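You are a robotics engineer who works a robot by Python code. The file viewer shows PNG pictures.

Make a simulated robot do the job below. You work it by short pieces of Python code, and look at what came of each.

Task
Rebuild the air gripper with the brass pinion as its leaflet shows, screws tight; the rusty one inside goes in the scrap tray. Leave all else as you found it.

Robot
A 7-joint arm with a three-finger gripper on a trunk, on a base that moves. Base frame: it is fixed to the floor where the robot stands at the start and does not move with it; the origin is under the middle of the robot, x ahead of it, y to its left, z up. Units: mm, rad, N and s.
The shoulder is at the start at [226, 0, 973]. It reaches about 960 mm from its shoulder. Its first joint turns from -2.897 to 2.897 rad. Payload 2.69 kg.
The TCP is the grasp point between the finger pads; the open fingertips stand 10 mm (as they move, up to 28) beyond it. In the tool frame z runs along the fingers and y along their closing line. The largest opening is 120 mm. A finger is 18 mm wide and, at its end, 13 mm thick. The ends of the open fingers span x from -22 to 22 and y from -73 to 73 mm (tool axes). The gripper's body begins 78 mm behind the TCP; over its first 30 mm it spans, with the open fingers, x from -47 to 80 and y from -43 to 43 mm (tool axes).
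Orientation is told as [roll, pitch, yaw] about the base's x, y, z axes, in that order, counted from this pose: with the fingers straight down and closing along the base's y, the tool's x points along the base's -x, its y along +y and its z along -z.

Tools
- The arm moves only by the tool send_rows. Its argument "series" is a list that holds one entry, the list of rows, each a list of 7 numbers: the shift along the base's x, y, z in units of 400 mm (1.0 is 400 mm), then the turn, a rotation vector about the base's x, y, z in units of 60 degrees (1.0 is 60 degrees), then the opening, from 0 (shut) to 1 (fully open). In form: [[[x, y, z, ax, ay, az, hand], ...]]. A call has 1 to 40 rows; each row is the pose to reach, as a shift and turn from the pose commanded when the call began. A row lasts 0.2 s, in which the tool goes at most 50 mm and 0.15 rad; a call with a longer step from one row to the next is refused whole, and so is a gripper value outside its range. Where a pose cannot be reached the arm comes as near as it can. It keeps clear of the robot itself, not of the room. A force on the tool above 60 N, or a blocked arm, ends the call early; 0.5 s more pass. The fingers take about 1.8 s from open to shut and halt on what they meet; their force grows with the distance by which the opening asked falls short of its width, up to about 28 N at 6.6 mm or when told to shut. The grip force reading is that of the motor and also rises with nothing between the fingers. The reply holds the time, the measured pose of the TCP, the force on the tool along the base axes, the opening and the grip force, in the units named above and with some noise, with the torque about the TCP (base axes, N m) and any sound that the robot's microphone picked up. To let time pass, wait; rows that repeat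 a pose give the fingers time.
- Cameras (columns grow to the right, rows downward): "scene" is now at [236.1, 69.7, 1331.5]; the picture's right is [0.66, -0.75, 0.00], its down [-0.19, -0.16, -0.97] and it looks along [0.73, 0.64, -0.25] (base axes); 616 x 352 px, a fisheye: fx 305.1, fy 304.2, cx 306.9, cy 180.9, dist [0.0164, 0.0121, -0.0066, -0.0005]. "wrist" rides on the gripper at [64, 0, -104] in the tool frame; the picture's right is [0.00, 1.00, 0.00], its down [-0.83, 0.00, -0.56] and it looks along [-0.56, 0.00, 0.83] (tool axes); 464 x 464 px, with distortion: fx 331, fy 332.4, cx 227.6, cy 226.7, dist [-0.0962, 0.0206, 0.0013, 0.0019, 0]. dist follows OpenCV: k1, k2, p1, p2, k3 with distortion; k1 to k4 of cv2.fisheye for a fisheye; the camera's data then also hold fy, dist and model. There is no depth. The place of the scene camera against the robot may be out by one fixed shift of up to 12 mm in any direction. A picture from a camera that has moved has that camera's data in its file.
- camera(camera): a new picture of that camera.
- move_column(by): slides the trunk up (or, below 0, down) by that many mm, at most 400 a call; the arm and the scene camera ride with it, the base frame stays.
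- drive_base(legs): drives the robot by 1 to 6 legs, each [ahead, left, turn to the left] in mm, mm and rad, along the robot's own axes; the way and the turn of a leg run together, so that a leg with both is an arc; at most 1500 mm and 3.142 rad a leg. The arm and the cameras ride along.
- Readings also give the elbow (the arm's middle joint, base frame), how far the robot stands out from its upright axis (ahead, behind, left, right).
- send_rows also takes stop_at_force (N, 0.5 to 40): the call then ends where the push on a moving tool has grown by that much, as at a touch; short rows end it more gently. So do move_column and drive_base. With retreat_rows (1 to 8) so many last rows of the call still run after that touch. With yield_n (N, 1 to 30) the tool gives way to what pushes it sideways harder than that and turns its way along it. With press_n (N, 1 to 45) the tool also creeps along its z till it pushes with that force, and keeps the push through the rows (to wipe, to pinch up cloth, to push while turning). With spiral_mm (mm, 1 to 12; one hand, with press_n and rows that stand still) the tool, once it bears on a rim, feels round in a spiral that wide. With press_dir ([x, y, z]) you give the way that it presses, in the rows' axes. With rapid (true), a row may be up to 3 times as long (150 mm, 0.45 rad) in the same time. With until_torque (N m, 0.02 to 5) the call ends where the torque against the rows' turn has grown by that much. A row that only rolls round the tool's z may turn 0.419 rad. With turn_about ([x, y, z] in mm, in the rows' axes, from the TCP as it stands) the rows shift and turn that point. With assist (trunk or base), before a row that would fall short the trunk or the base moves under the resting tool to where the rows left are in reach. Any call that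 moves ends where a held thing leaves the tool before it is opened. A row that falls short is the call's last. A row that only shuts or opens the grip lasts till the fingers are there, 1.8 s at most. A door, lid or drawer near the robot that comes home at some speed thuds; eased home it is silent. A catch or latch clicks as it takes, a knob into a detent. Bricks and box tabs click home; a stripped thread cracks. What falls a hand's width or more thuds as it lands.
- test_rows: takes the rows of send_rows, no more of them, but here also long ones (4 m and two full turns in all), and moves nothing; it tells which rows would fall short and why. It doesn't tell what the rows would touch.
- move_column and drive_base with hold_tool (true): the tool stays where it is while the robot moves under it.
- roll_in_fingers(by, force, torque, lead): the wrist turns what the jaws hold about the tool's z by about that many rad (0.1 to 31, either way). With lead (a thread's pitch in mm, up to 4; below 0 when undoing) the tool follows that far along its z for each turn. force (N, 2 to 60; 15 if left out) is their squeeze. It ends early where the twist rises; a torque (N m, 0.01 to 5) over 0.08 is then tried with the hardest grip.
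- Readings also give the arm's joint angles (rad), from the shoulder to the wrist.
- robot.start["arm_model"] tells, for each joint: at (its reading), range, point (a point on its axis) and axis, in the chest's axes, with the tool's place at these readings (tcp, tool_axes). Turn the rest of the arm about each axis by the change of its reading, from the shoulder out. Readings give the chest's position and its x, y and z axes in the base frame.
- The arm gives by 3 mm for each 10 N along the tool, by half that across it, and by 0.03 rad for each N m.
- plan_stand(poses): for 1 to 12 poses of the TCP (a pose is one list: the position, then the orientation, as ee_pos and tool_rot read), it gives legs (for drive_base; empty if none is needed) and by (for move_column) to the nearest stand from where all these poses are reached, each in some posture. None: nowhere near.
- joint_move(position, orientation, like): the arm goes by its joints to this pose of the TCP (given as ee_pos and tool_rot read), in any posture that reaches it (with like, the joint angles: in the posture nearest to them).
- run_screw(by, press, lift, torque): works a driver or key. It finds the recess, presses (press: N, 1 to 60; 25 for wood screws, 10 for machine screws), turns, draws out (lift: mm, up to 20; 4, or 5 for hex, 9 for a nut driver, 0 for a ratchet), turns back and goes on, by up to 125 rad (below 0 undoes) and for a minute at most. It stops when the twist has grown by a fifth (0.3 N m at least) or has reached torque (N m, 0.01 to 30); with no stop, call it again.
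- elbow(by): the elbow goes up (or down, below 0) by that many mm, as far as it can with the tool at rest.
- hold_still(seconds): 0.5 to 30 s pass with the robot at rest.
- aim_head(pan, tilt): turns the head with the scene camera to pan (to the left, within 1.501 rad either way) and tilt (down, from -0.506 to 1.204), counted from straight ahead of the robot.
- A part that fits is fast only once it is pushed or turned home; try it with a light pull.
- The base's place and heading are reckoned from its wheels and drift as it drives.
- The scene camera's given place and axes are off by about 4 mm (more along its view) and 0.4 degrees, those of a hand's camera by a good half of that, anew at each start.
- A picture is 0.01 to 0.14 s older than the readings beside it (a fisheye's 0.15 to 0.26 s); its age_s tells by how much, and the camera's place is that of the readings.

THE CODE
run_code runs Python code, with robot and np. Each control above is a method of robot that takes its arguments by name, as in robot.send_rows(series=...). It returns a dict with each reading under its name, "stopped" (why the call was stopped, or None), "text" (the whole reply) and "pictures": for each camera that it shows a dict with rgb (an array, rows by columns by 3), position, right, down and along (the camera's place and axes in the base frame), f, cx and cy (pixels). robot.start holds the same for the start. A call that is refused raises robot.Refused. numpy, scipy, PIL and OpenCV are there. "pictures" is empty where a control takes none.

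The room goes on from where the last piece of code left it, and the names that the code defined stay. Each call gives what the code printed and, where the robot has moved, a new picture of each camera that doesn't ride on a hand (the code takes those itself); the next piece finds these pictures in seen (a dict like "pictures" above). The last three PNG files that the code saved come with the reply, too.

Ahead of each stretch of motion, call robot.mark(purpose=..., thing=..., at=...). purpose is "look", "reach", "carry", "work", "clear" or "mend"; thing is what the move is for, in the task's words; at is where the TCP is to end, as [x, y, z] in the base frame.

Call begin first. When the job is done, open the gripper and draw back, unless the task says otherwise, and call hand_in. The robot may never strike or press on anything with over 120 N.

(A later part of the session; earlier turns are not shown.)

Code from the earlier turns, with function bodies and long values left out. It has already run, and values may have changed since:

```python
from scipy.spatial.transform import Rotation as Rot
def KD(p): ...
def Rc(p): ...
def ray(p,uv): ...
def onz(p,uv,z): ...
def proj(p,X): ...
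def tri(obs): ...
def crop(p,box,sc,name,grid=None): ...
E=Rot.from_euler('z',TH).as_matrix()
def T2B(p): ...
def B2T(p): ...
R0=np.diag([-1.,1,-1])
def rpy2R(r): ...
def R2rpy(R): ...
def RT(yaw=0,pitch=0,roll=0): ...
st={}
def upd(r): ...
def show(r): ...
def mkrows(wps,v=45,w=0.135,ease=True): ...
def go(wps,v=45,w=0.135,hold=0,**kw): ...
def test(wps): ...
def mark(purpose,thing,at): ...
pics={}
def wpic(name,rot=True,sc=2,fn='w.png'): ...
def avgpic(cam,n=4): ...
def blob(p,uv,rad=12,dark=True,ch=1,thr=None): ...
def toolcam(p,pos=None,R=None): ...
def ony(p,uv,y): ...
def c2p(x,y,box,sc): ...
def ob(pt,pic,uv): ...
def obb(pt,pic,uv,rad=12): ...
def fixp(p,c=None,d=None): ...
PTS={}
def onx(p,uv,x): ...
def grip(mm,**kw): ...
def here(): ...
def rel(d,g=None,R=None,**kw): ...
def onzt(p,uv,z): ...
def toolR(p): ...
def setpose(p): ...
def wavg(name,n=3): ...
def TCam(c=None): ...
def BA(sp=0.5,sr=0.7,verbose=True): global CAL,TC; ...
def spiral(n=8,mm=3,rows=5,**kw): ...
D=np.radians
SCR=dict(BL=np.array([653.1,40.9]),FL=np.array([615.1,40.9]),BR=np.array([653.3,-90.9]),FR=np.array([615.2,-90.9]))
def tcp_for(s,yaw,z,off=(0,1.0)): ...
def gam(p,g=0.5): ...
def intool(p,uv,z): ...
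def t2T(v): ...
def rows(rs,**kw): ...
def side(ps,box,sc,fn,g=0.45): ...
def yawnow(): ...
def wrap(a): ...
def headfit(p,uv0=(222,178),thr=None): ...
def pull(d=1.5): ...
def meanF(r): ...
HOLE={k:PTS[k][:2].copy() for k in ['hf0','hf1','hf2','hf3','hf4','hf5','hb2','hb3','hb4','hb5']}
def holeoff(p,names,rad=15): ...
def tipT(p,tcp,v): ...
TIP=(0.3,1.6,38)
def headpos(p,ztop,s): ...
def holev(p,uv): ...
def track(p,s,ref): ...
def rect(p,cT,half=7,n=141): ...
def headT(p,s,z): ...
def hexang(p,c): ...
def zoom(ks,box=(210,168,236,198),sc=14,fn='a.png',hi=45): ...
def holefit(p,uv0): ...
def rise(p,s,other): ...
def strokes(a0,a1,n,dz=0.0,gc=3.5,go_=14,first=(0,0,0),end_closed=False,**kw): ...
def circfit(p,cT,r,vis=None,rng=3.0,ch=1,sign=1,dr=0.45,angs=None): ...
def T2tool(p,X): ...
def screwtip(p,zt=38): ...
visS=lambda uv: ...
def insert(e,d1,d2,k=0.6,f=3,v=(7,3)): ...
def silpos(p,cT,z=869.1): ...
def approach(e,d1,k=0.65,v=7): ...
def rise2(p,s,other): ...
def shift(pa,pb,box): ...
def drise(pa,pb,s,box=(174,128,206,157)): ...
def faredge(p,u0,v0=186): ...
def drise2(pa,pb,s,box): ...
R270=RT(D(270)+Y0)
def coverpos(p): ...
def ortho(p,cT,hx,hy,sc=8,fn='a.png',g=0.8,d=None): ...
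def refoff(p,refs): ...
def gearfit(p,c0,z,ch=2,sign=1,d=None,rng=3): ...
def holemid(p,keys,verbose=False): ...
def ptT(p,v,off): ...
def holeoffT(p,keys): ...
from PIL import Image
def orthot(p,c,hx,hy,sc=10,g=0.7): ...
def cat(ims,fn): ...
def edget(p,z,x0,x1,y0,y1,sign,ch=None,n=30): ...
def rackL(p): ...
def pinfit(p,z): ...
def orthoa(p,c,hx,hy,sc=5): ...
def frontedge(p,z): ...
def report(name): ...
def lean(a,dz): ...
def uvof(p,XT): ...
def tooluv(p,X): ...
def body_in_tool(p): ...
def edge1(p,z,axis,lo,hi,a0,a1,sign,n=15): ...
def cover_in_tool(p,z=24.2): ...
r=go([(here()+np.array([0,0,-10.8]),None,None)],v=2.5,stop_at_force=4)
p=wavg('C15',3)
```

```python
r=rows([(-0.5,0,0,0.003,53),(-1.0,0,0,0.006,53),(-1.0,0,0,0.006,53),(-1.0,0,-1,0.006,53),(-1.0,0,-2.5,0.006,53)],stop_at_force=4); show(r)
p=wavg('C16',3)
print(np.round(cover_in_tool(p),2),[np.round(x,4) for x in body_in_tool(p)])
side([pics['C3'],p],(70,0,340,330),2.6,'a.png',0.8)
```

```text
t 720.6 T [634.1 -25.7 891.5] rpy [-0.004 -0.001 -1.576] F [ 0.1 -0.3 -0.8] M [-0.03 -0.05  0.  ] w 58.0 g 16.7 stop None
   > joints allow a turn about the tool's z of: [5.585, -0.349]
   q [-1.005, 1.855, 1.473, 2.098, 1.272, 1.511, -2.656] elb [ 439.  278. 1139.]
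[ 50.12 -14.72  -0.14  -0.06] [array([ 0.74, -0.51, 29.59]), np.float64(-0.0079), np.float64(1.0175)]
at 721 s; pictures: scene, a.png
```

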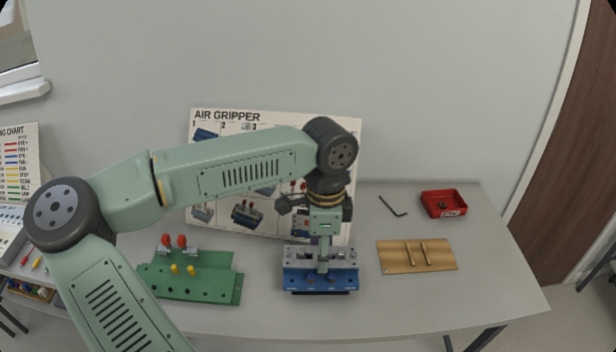

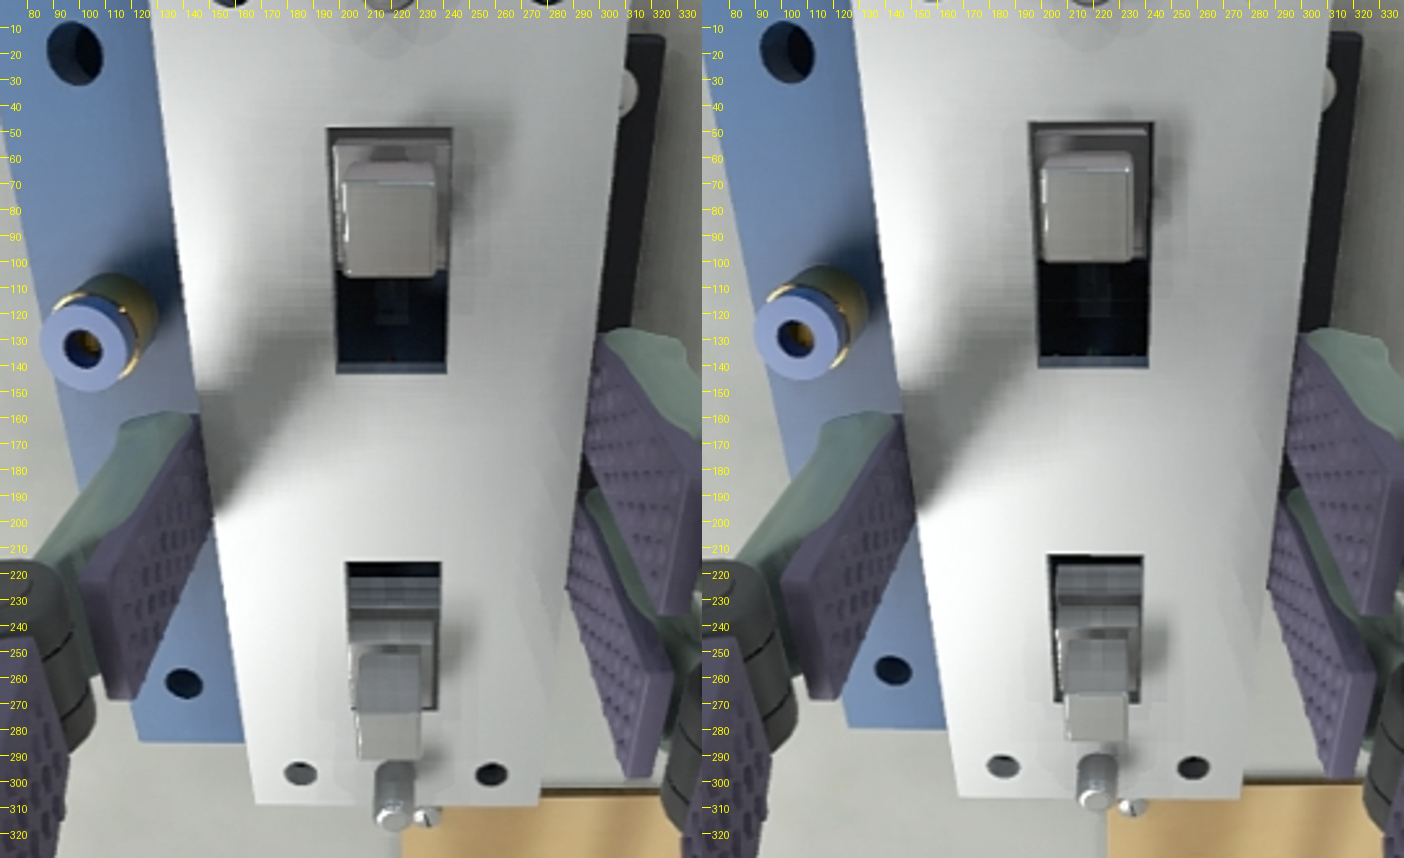

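```python
r=go([(here()+np.array([0,0,-4.6]),None,None)],v=2,stop_at_force=4)
p=wavg('C17',3)
print(np.round(cover_in_tool(p),2),[np.round(x,4) for x in body_in_tool(p)])
side([pics['C3'],p],(70,0,340,330),2.6,'a.png',0.8)
```

```text
t 721.8 T [633.9 -27.2 888.8] rpy [-0.005 -0.006 -1.575] F [0.3 0.6 0.9] M [-0.13  0.04  0.04] w 58.0 g 16.7 stop None
   > joints allow a turn about the tool's z of: [5.585, -0.349]
   q [-1.005, 1.85, 1.478, 2.1, 1.278, 1.504, -2.656] elb [ 440.  276. 1138.]
[ 50.28 -14.76  -0.1   -0.08] [array([ 1.02, -0.47, 26.6 ]), np.float64(-0.007), np.float64(1.0154)]
at 722 s; pictures: scene, a.png
```

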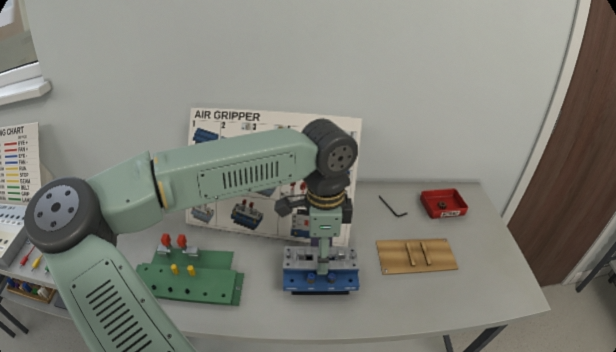

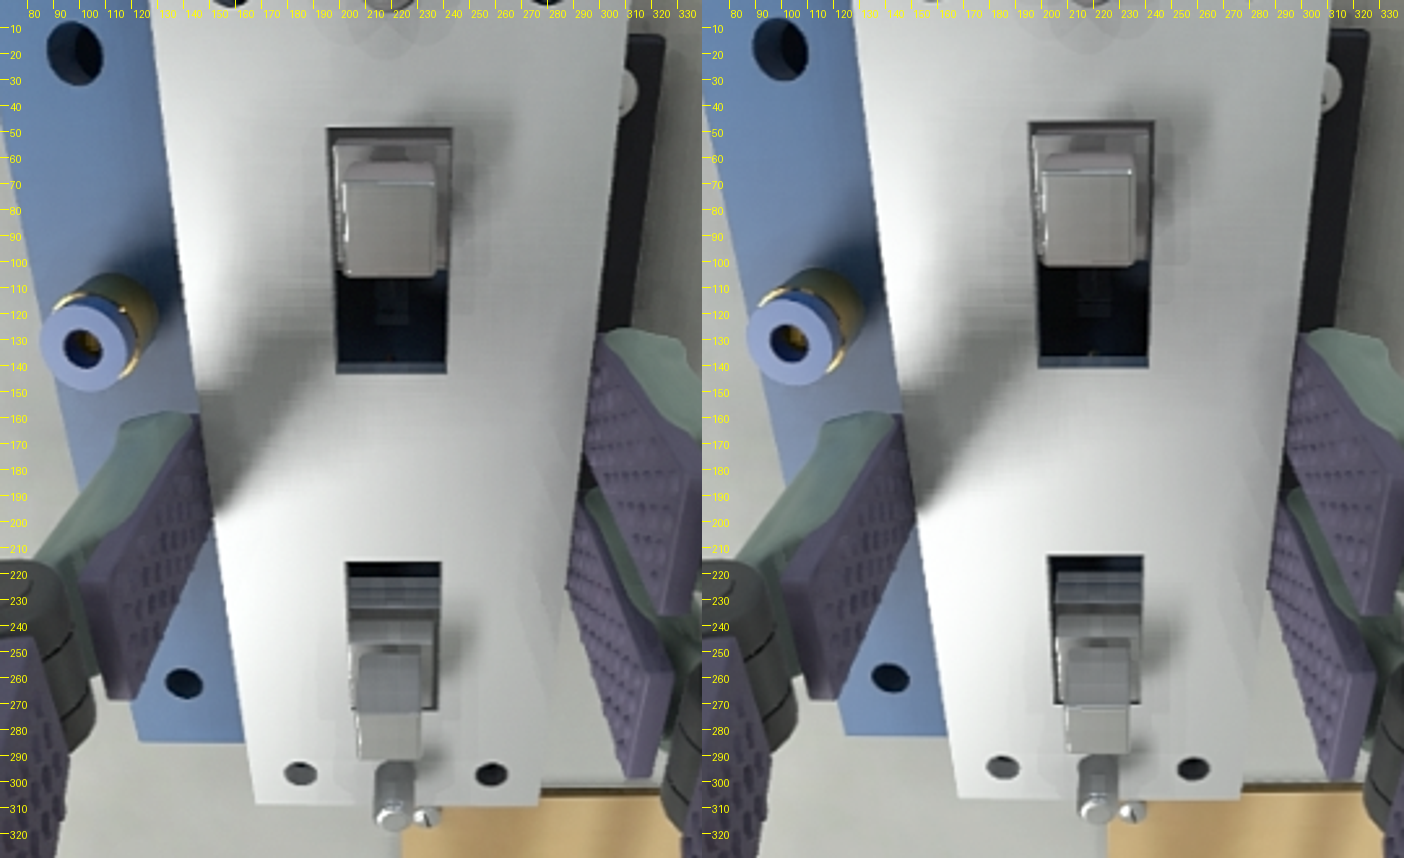

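```python
mark('clear','cover',(634,-26.5,935))
r=rows([(0,0,0,0,67)])
r=go([(here()+np.array([0,0,14]),None,None),((634,-20,935),R270,60)],v=[12,25])
p=wavg('C18',3)
print(TIP,HOLE,PTS,SCR)
for k in pics:
    if k[0] in 'H':
        q=pics[k]; e=Rot.from_matrix(E.T@q['Rt']@R0).as_euler('xyz'); print(k,q['ee'],np.degrees(e[2]).round(1))
Image.fromarray(gam(p,0.8)['rgb']).resize((928,928),Image.LANCZOS).save('a.png')
```

```text
t 724.7 T [633.1 -19.8 934.2] rpy [-0.002  0.001 -1.567] F [-0.3  0.5 -0.6] M [ 0.03 -0.01  0.04] w 59.5 g 0.0 stop None
   > joints allow a turn about the tool's z of: [5.76, -0.349]
   q [-1.031, 1.906, 1.391, 2.065, 1.19, 1.566, -2.63] elb [ 431.  279. 1158.]
(0.3, 1.6, 38) {'hf0': array([568.47, 174.59]), 'hf1': array([568.43, 214.5 ]), 'hf2': array([568.33, 254.45]), 'hf3': array([568.24, 294.33]), 'hf4': array([568.15, 334.26]), 'hf5': array([568.1 , 374.08]), 'hb2': array([618.19, 254.49]), 'hb3': array([618.13, 294.42]), 'hb4': array([618.08, 334.32]), 'hb5': array([617.88, 374.3 ])} {'hf1': array([568.53, 214.38, 811.09]), 'hf2': array([568.42, 254.37, 811.12]), 'hf3': array([568.31, 294.29, 811.22]), 'hf4': array([568.2 , 334.26, 811.12]), 'hf5': array([568.13, 374.11, 811.31]), 'hb2': array([618.29, 254.43, 811.16]), 'hb3': array([618.22, 294.39, 811.09]), 'hb4': array([618.16, 334.33, 811.16]), 'hb5': array([617.94, 374.33, 811.27]), 'hf0': array([568.58, 174.47, 811.04]), 'post1': array([673.29, 264.58, 818.43]), 'post2': array([673.15, 344.62, 818.49]), 'fit1': array([589.34,  -5.12, 862.96]), 'fit2': array([589.23, -45.2 , 863.34]), 'dowL': array([633.98,  40.88, 876.69]), 'covFL': array([605.  ,  49.96, 864.7 ]), 'covBL': array([663.18,  50.06, 864.82]), 'padL_FL': array([624.18,   0.95, 929.09]), 'padL_BL': array([644.03,   0.44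, 930.88]), 'padL_BR': array([644.32, -13.58, 930.05]), 'padL_FR': array([624.45, -13.58, 928.92]), 'slotL': array([625.99,  -9.11, 865.22]), 'jawL_FL': array([624.25,  24.94, 891.94]), 'jawL_BL': array([643.81,  25.23, 891.84]), 'padR_BL': array([644.2 , -36.76, 930.9 ]), 'padR_BR': array([644.32, -50.96, 930.26]), 'covFR': array([ 605.39, -100.24,  864.92]), 'scrFL': array([615.06,  40.83, 869.71]), 'scrBL': array([652.93,  40.77, 869.91]), 'dowR': array([634.34, -91.12, 876.76]), 'covBR': array([ 663.28, -100.33,  865.19]), 'scrFR': array([615.16, -91.03, 870.19]), 'scrBR': array([653.25, -90.85, 870.09]), 'silR': array([589.4 , -83.23, 869.4 ]), 'r1F': array([ 649.51, -236.15,  809.92]), 'r1B': array([ 719.87, -237.05,  809.04]), 'r1F2': array([ 649.32, -242.95,  811.53]), 'r2F': array([ 649.48, -276.09,  809.85]), 'r2F2': array([ 649.28, -282.96,  811.18]), 'wF': array([ 634.46, -165.26,  802.19])} {'BL': array([653.1,  40.9]), 'FL': array([615.1,  40.9]), 'BR': array([653.3, -90.9]), 'FR': array([615.2, -90.9])}
H1 [569.01 253.2  865.1 ] 20.0
H2 [568.75 253.38 852.8 ] 20.0
H3 [568.26 252.49 864.5 ] 20.0
H4 [618.2  254.51 880.1 ] 22.1
H5 [618.42 254.86 867.6 ] 22.2
H6 [618.8  254.74 856.9 ] 22.1
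H7 [567.73 294.39 862.2 ] 29.8
H8 [618.52 294.77 879.3 ] 21.7
H9 [617.87 292.77 869.  ] 21.6
H10 [617.44 294.38 858.5 ] 21.7
H11 [568.02 336.86 863.  ] 169.9
H12 [568.29 375.35 863.7 ] -174.8
at 725 s; pictures: scene, a.png
```

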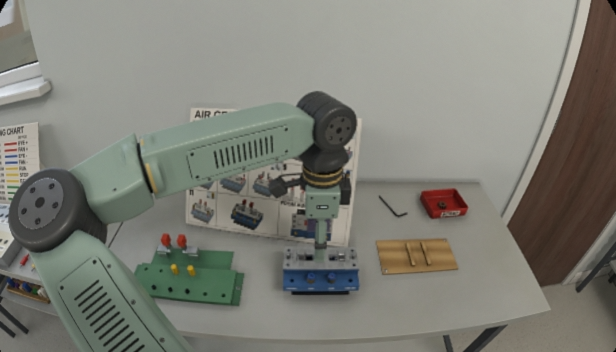

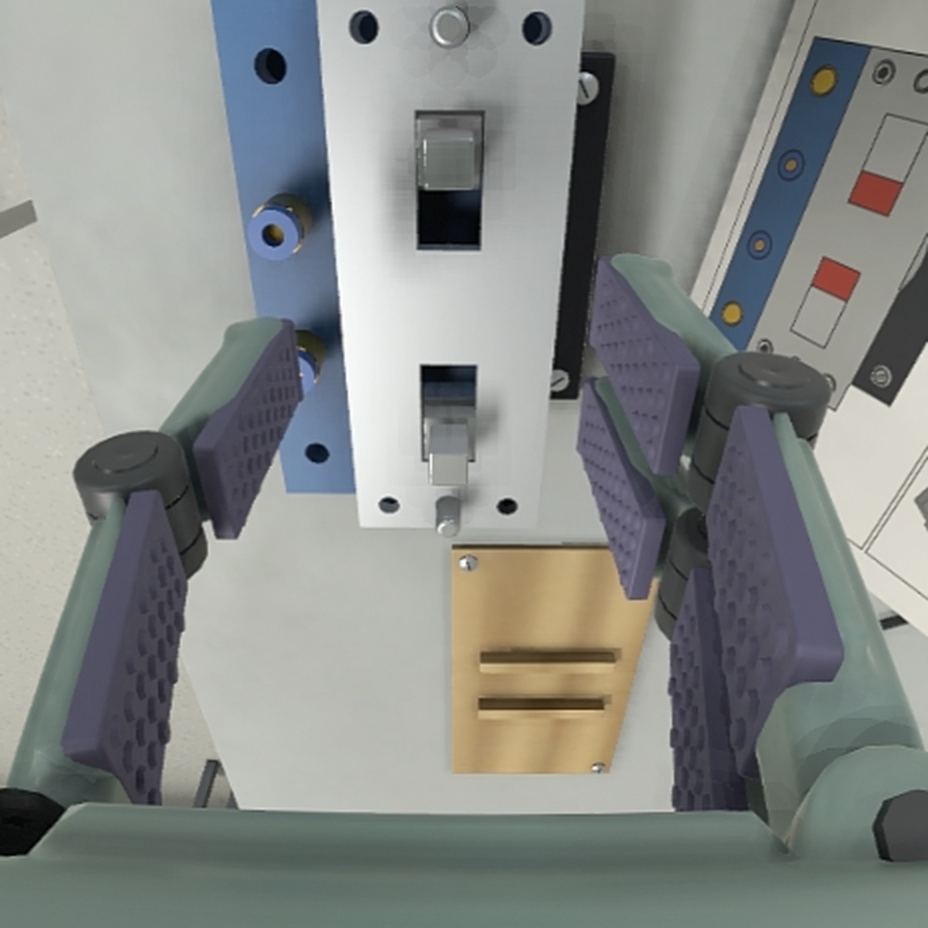

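```python
y=D(245); tg=tcp_for(HOLE['hf5'],y,841.8,(0.3,1.6))
mark('reach','cover screw',tg)
wps=[((600,150,945),RT(D(258)),40),((tg[0],tg[1]-25,915),RT(y),18),((tg[0],tg[1],885),RT(y),16),((tg[0],tg[1],860),RT(y),16)]
print(test(wps))
r=go(wps,v=[48,48,30,15])
p=wavg('H13',3)
side([pics['H12'],pics['S45'],p],(160,100,300,260),3.4,'a.png',0.6)
side([pics['S39'],pics['S40'],pics['S44']],(160,100,300,260),3.4,'b.png',0.6)
for k in ['S39','S40','S41','S42','S43','S44','S45']:
    q=pics[k]; e=Rot.from_matrix(E.T@q['Rt']@R0).as_euler('xyz'); print(k,q['ee'],np.degrees(e[2]).round(1))
```

```text
every row is in reach
None
t 727.9 T [567.3 374.6 860.5] rpy [-0.002 -0.003 -2.003] F [-0.2 -0.  -0.5] M [-0.03 -0.01 -0.02] w 15.7 g 0.1 stop None
   > joints allow a turn about the tool's z of: [4.189, -1.745]
   q [-1.714, 1.651, 1.484, 1.782, 1.471, 1.641, -1.206] elb [ 209.  366. 1068.]
S39 [652.41 -90.9  914.4 ] -168.1
S40 [654.26 -89.72 895.6 ] -168.1
S41 [653.17 -87.89 893.5 ] -170.7
S42 [653.86 -90.64 897.4 ] -170.8
S43 [652.37 -90.05 897.1 ] -169.7
S44 [653.88 -88.96 898.5 ] -170.4
S45 [652.25 -90.43 898.5 ] -170.6
at 728 s; pictures: scene, a.png, b.png
```

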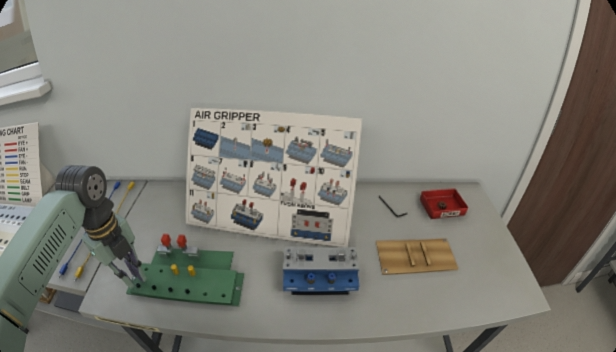

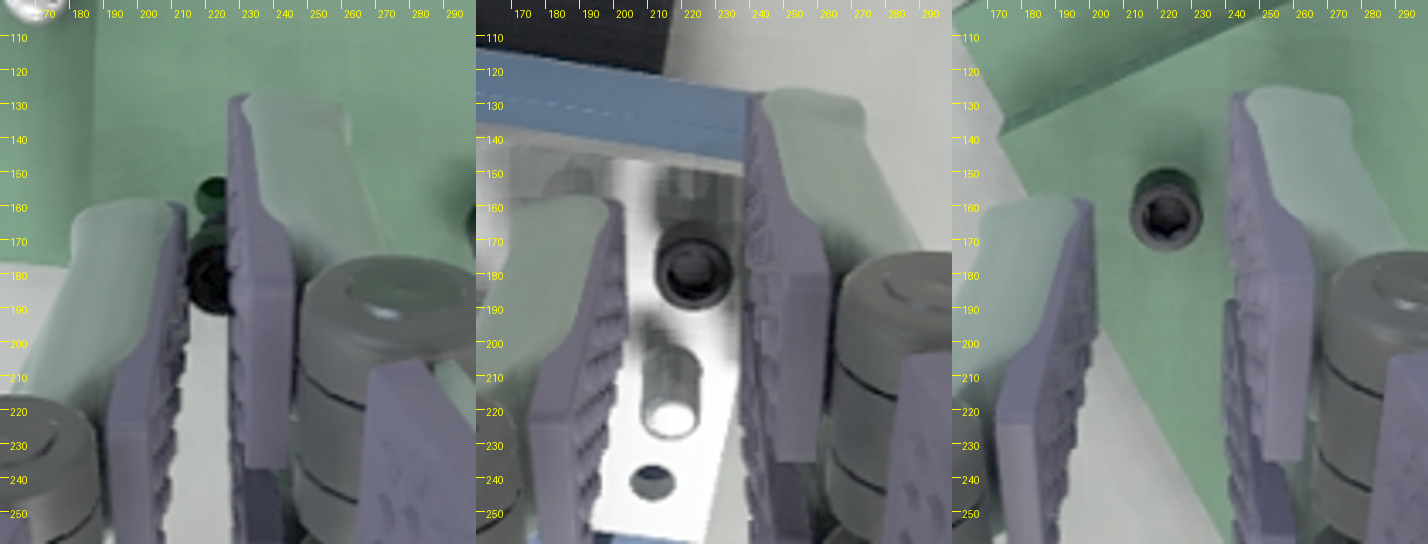

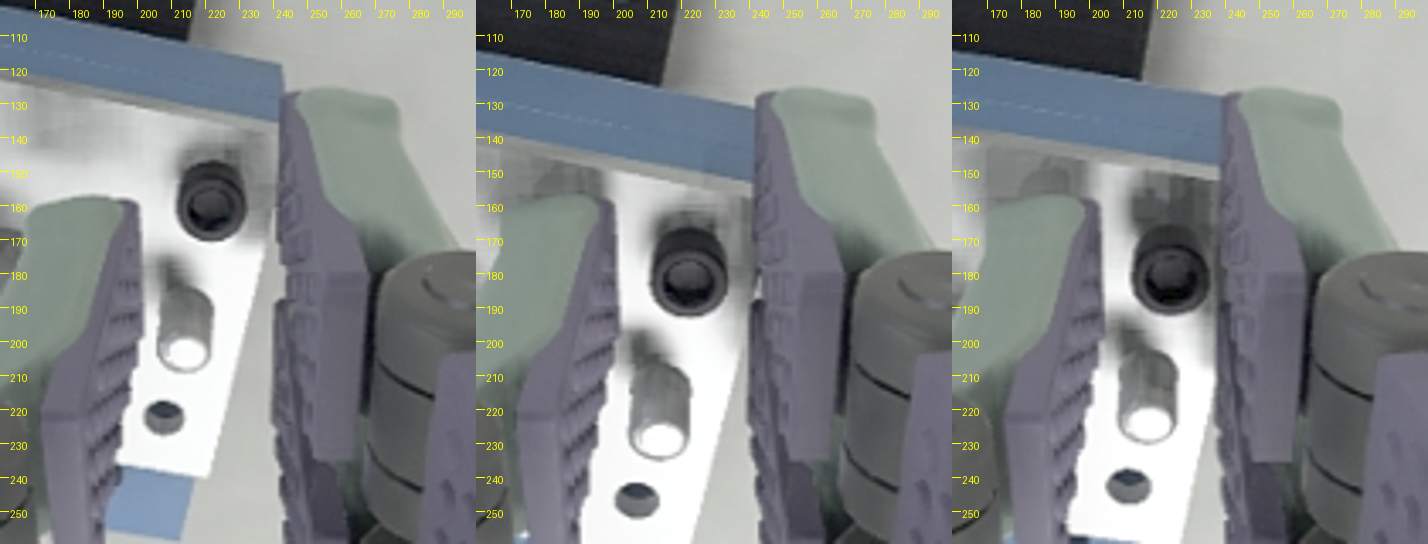

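```python
p=pics['H13']
a,hf=headpos(p,817.0,HOLE['hf5']); print(a,hf)
print('S39',headpos(pics['S39'],870.2,SCR['BR']),'S40',headpos(pics['S40'],870.2,SCR['BR']))
e=(a[0]-0.2,a[1]-1.4)
print('err',e)
d=t2T((e[0]*0.65,e[1]*0.65,0)); d[2]=0
r=go([(here()*[1,1,0]+d+[0,0,841.8],None,15)],v=8,stop_at_force=3)
p=wavg('H14',3); print(headpos(p,817.0,HOLE['hf5']))
side([pics['S40'],p],(160,100,300,260),4,'a.png',0.6)
```

```text
[ 1.38  1.25 43.75] [224.37 148.98 170.37  18.12]
S39 (array([ 0.86,  0.01, 44.92]), array([221.74, 146.6 , 170.37,  20.93])) S40 (array([-0.58,  1.03, 25.79]), array([223.46, 180.28, 192.34,  20.48]))
err (np.float64(1.184804747428925), np.float64(-0.14811509513624443))
t 729.3 T [567.4 376.8 841.6] rpy [-0.002 -0.003 -2.003] F [ 0.3  0.1 -0.8] M [ 0.03 -0.01  0.  ] w 15.7 g 0.0 stop None
   > joints allow a turn about the tool's z of: [4.189, -1.745]
   q [-1.716, 1.63, 1.513, 1.785, 1.499, 1.618, -1.204] elb [ 207.  368. 1060.]
(array([ 0.2 ,  0.76, 25.53]), array([222.82, 181.05, 190.97,  14.58]))
at 729 s; pictures: scene, a.png
```

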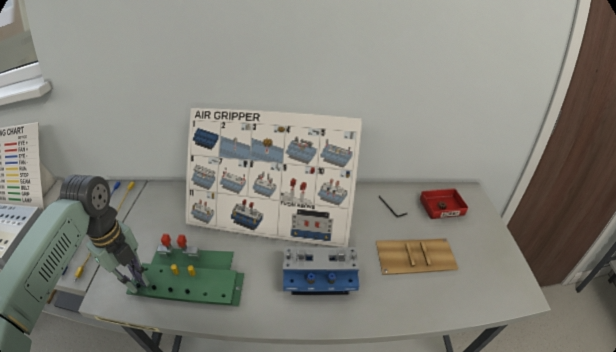

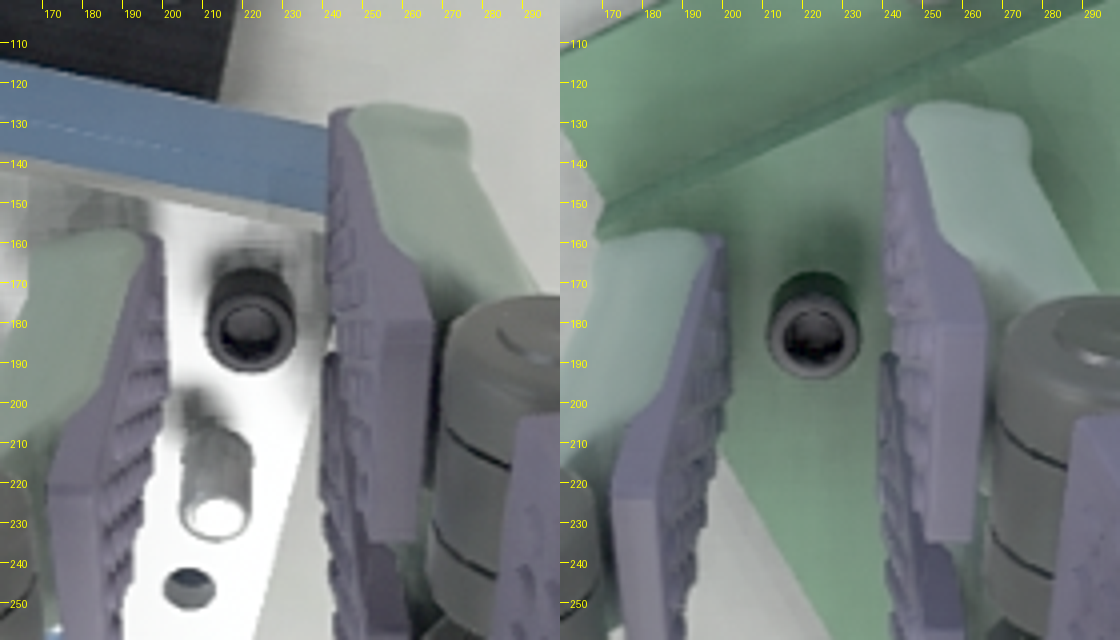

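```python
r=grip(0)
y=D(226); tg=tcp_for(SCR['BR'],y,898.5,(0.3,1.6))
mark('carry','cover screw',tg)
h=here()
r=go([(h+[0,0,14],None,None)],v=8)
p0=wavg('H15',3)
wps=[(h+[2,-15,70],None,None),((610,100,945),RT(D(235)),None),((tg[0]-3,tg[1]+15,940),RT(y),None),((tg[0],tg[1],925),RT(y),None),((tg[0],tg[1],916),RT(y),None)]
side([pics['H12'],p0],(160,100,300,260),4,'a.png',0.6)
```

```text
t 730.3 T [567.1 375.5 843.1] rpy [-0.002 -0.003 -2.003] F [0. 0. 2.] M [-0.03 -0.02  0.  ] w 5.2 g 26.7 stop None
   > mean force: [0.19, -0.29, 1.17]
   > joints allow a turn about the tool's z of: [4.189, -1.745]
   q [-1.716, 1.632, 1.511, 1.785, 1.499, 1.618, -1.204] elb [ 207.  368. 1060.]
t 731.4 T [568.2 375.1 856.4] rpy [-0.002 -0.003 -2.003] F [-0.6 -0.1 -0.7] M [0.02 0.04 0.01] w 5.2 g 26.8 stop None
   > joints allow a turn about the tool's z of: [4.189, -1.745]
   q [-1.712, 1.649, 1.492, 1.78, 1.477, 1.634, -1.206] elb [ 210.  362. 1067.]
at 731 s; pictures: scene, a.png
```

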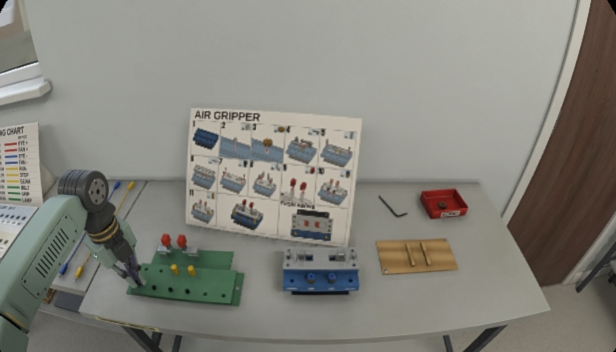

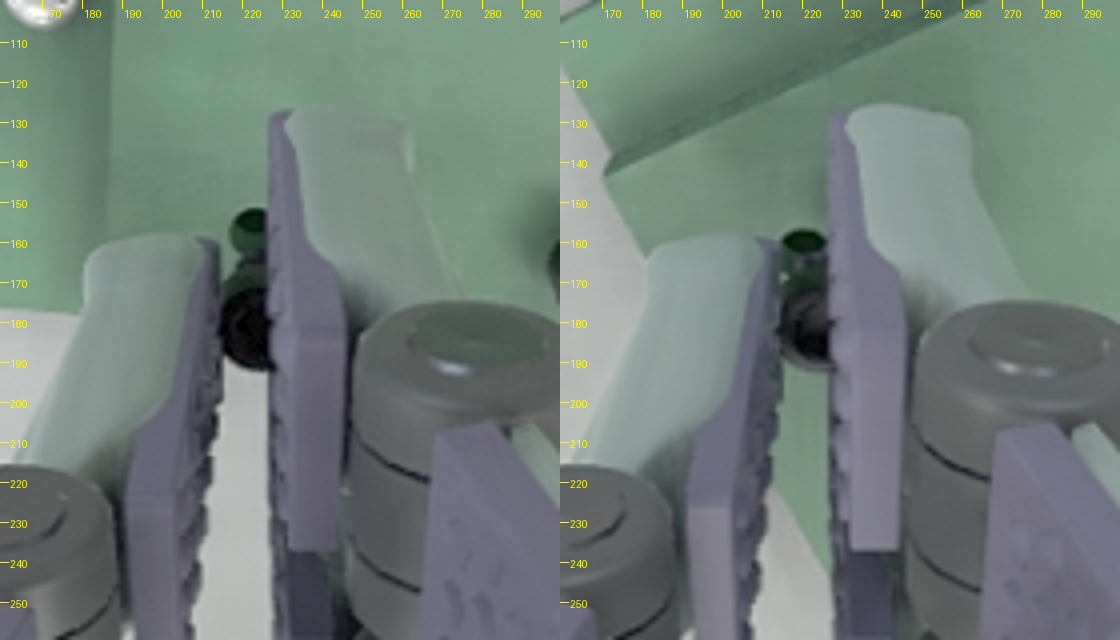

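```python
wps=[(h+[2,-15,65],None,None),((610,100,945),RT(D(235)),None),((tg[0]-3,tg[1]+15,940),RT(y),None),((tg[0],tg[1],927),RT(y),None),((tg[0],tg[1],917),RT(y),None)]
r=go(wps,v=[30,48,45,15,8])
p=wavg('S46',3)
side([p],(130,80,330,300),4.5,'a.png',0.7)
```

```text
t 735.3 T [652.1 -88.2 914.7] rpy [ 0.002  0.004 -2.338] F [-0.8 -0.1 -0.1] M [-0.01 -0.02  0.  ] w 5.2 g 26.9 stop None
   > joints allow a turn about the tool's z of: [5.061, -1.047]
   q [-0.819, 1.88, 1.457, 1.997, 1.244, 1.541, -1.986] elb [ 486.  231. 1150.]
at 735 s; pictures: scene, a.png
```

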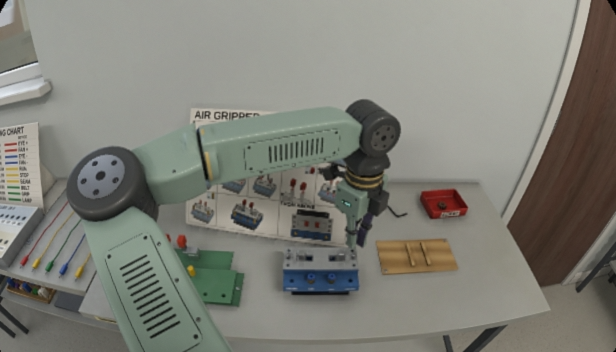

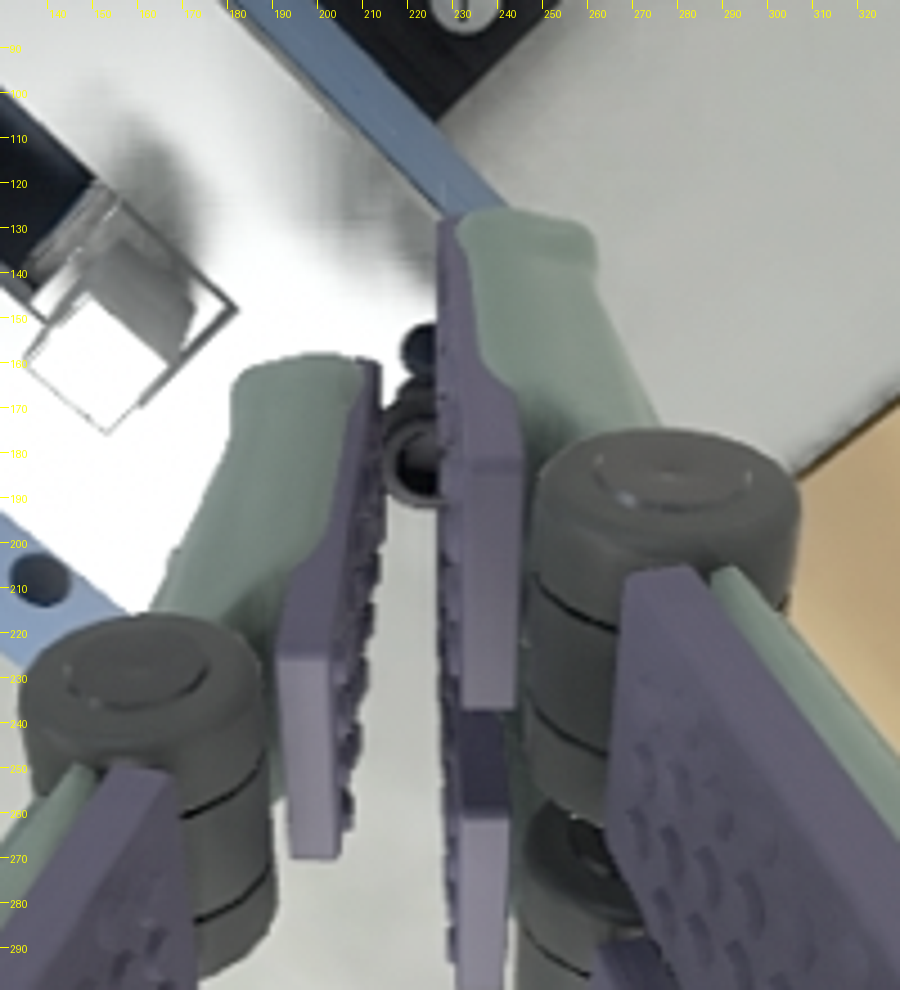

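```python
SCR2={'BL':(653.2,40.95),'FL':(615.2,40.95),'BR':(653.25,-91.0),'FR':(615.25,-91.0)}
def solve_t(p,obs):
    """obs: (true point, fitted point on the same level); the shift of the room that explains the rays"""
    cam=B2T(fixp(p)['position']); A=[];b=[]
    for X,F in obs:
        d=np.array(F)-cam; d/=np.linalg.norm(d); M=np.eye(3)-np.outer(d,d); A.append(M); b.append(M@(cam-np.array(X)))
    A=np.vstack(A+[np.array([[0,0,0.15]])]); b=np.r_[np.concatenate(b),0]; t=np.linalg.lstsq(A,b,rcond=None)[0]
    return t,np.abs(A@t-b)[:-1].max()
def holetool(p,key,others=(),vis=visS):
    X=np.array([*SCR2[key],864.7]); f,s=circfit(p,X,3.3,vis=vis,ch=0,rng=3); obs=[(X,f)]
    for c,r,ch,sg in others: obs.append((np.array(c),circfit(p,c,r,ch=ch,sign=sg)[0]))
    t,res=solve_t(p,obs); a=T2tool(p,X+t)
    print('plain',T2tool(p,f).round(2),round(s,2),'shift',t.round(2),'res',round(res,2),'hole in tool',a.round(2)); return a
SILH={'L':((589.2,33.1,848.3),4.2,2,1),'R':((589.3,-83.2,848.3),4.2,2,1)}
a=holetool(p,'BR',[SILH['R']])
print(holetool(pics['H15'],'BR') if False else '')
# the screw's tip and head in the hand
cat([orthot(p,(0,1,38),10,8,30,0.6),orthot(p,(0,1,24.5),10,8,30,0.6),orthot(p,(0,1,a[2]),10,8,30,0.6)],'a.png')
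```

```text
plain [ 0.36  1.41 50.34] 0.18 shift [-0.02  0.94 -2.36] res 0.15 hole in tool [-0.47  1.51 52.7 ]
at 735 s; pictures: a.png
```

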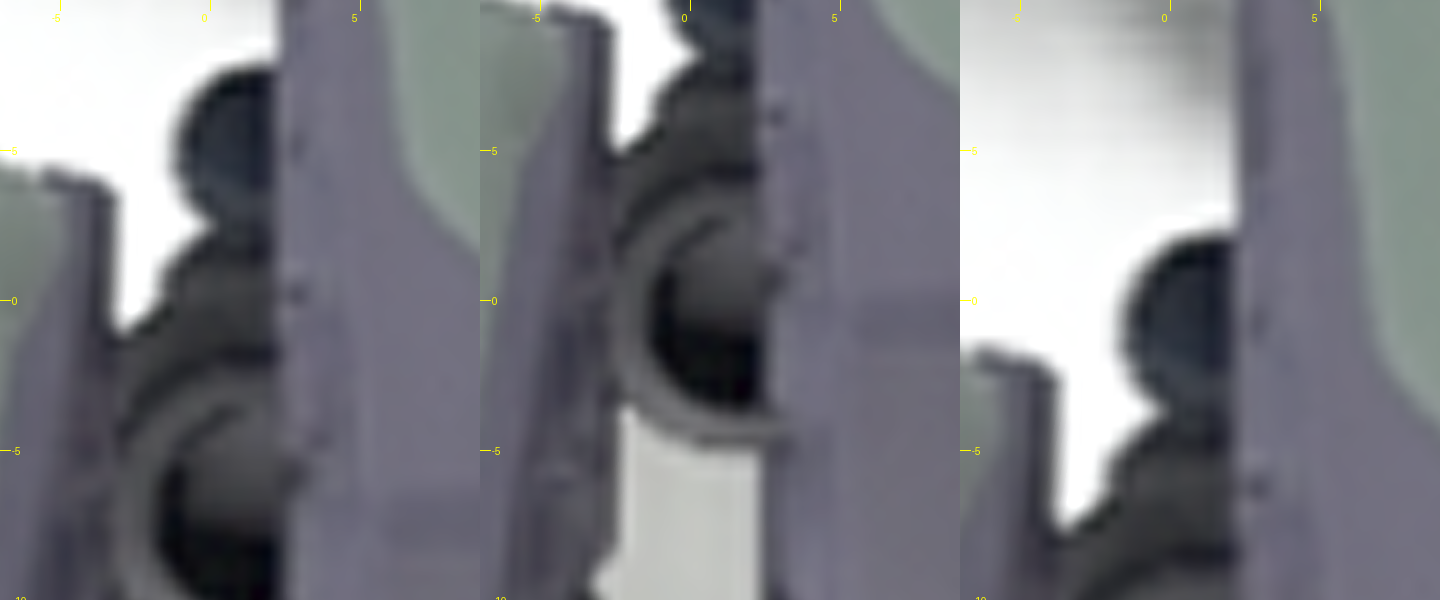

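```python
d=t2T((-0.3,0,0)); d[2]=0; h=here()
r=go([(h+d+[0,0,-11],None,None),(h+d+[0,0,-20.0],None,None)],v=[5,2],stop_at_force=3)
p=wavg('S47',3)
def silz(p,key):
    f=circfit(p,SILH[key][0],4.2,ch=2)[0]; return T2tool(p,f)
side([p],(110,80,330,300),4.5,'a.png',0.7)
```

```text
t 737.3 T [650.8 -89.3 902.6] rpy [ 0.002  0.004 -2.338] F [-0.6 -0.  -0.3] M [0.   0.   0.03] w 5.2 g 26.7 stop stopped in row 7: the force on the tool changed by as much as was asked; the commanded pose now lies on the row's line, as far along as the tool got
   > joints allow a turn about the tool's z of: [5.061, -1.047]
   > stopped in row 7: the force on the tool changed by as much as was asked; the commanded pose now lies on the row's line, as far along as the tool got
   q [-0.817, 1.868, 1.48, 2.009, 1.267, 1.524, -1.993] elb [ 486.  236. 1145.]
at 737 s; pictures: scene, a.png
```

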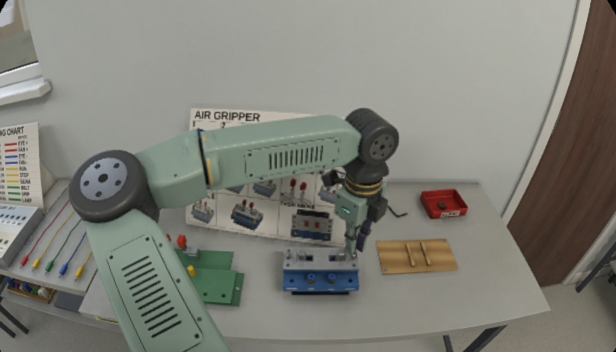

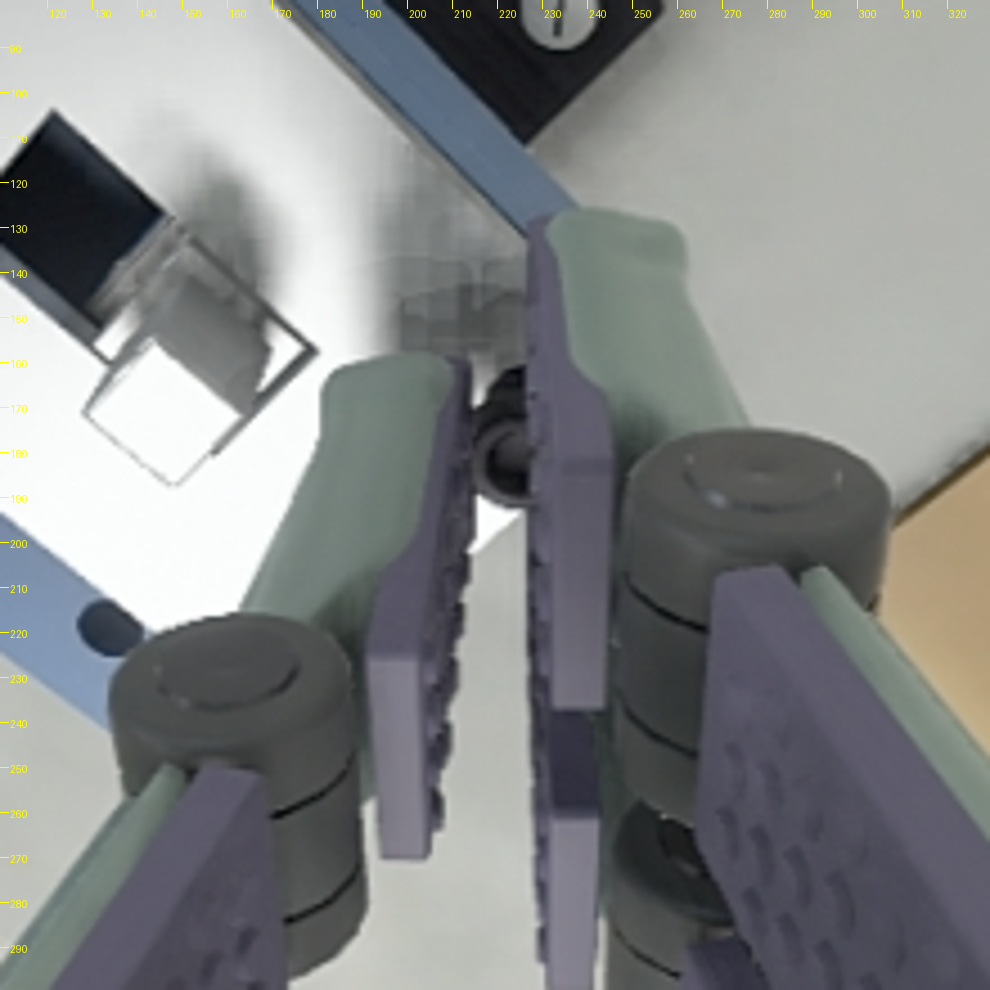

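```python
a=holetool(p,'BR',[SILH['R']])
cat([orthot(pics['S46'],(5,-10,52.7),20,22,14,1.0),orthot(p,(5,-10,38.3),20,22,14,1.0)],'a.png')
print(silz(pics['S46'],'R'),silz(p,'R'))
```

```text
plain [ 1.82  1.4  37.9 ] 0.02 shift [ 0.17 -0.02 -2.19] res 0.38 hole in tool [ 0.61  1.68 40.08]
[-37.75 -49.07  66.57] [-37.09 -48.77  54.11]
at 737 s; pictures: a.png
```

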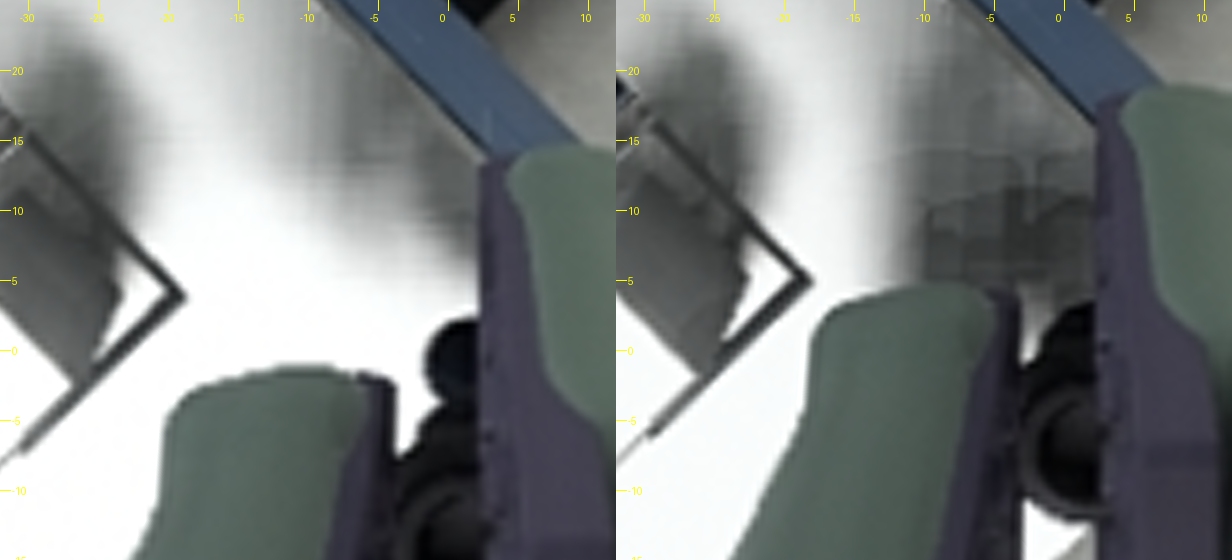

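```python
d=t2T((0.5,0.6,0)); d[2]=0; h=here()
r=go([(h+d+[0,0,0],None,None),(h+d+[0,0,-5.5],None,None)],v=[0.5,1.5],stop_at_force=3)
p=wavg('S48',3)
cat([orthot(pics['S47'],(5,-10,38.3),20,22,14,1.0),orthot(p,(5,-10,here()[2]-864.3),20,22,14,1.0)],'a.png')
```

```text
t 739.1 T [651.2 -89.5 898.2] rpy [ 0.002  0.004 -2.338] F [0.5 0.9 2.4] M [-0.01 -0.01  0.02] w 5.2 g 26.6 stop None
   > joints allow a turn about the tool's z of: [5.061, -1.047]
   q [-0.815, 1.864, 1.491, 2.009, 1.276, 1.517, -1.993] elb [ 487.  233. 1139.]
at 739 s; pictures: scene, a.png
```

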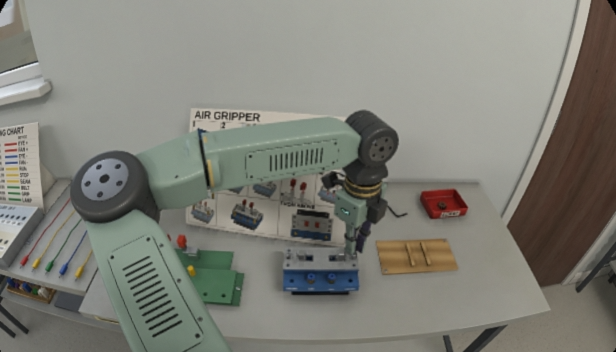

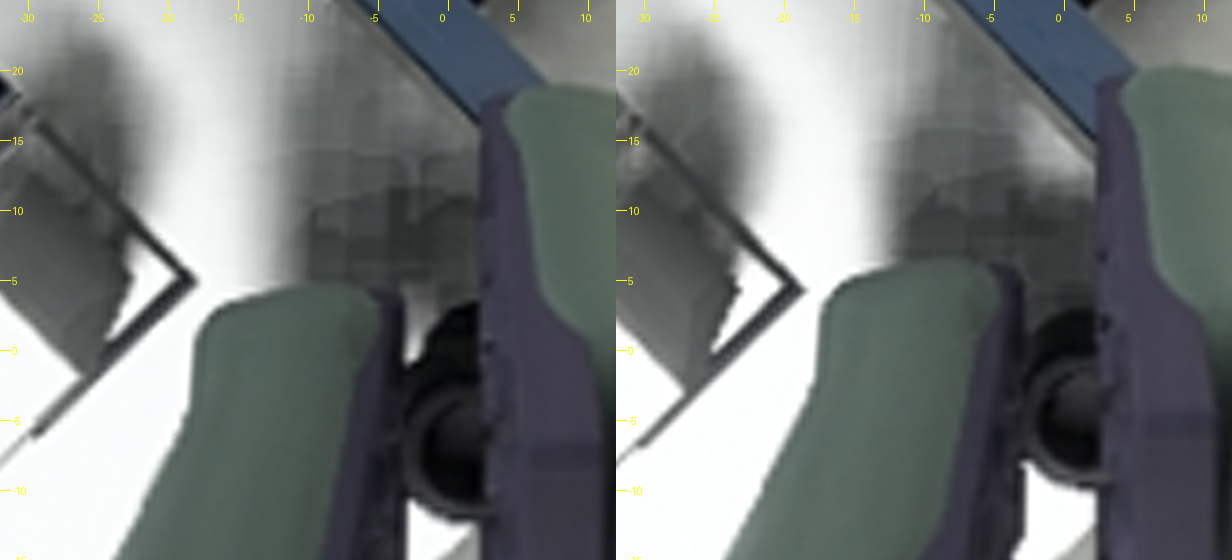

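```python
mark('work','cover screw',(652.3,-89.8,894.6))
def about(v=(0,1.3,0)): return [float(x) for x in st['R']@np.array(v,float)]
def first_stroke(a1,a0,go_=14):
    y=yawnow(); A1=wrap(a1-y); A0=wrap(a0-y)
    rs=[(0,0,-0.1,A1*0.6,0)]+[(0,0,-0.2,A1,0)]*3+[(0,0,-0.2,A1,go_),(0,0,-0.2,A1+(A0-A1)*0.6,go_),(0,0,-0.2,A0,go_)]
    return rows(rs,turn_about=about())
r=first_stroke(D(189.5),D(227)); show(r)
p=wavg('S49',3)
print(headpos(p,874.2,SCR['BR']))
r=strokes(D(227),D(189.5),3,dz=-0.15,gc=0,turn_about=about()); show(r)
p2=wavg('S50',3)
print(headpos(p2,874.2,SCR['BR']))
side([p,p2],(150,120,280,260),5,'a.png',0.5)
```

```text
t 741.1 T [652.8 -90.4 897.2] rpy [ 0.003  0.003 -2.322] F [-0.8 -0.2  0.5] M [ 0.02  0.03 -0.01] w 14.0 g 0.1 stop None
   > joints allow a turn about the tool's z of: [5.061, -1.047]
   q [-0.817, 1.862, 1.491, 2.009, 1.278, 1.517, -2.011] elb [ 487.  233. 1139.]
(array([ 5.49,  1.7 , 23.89]), array([225.  , 185.12, 181.24,  15.31]))
t 749.3 T [652.3 -90.6 896.2] rpy [ 0.004 -0.004 -2.319] F [-0.2  0.3  0.6] M [ 0.01 -0.01  0.02] w 14.0 g 0.0 stop None
   > joints allow a turn about the tool's z of: [5.061, -1.047]
   q [-0.815, 1.859, 1.491, 2.007, 1.274, 1.515, -2.012] elb [ 486.  234. 1140.]
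(array([ 6.43,  1.32, 23.03]), array([224.05, 181.12, 180.06,  15.15]))
at 749 s; pictures: scene, a.png
```

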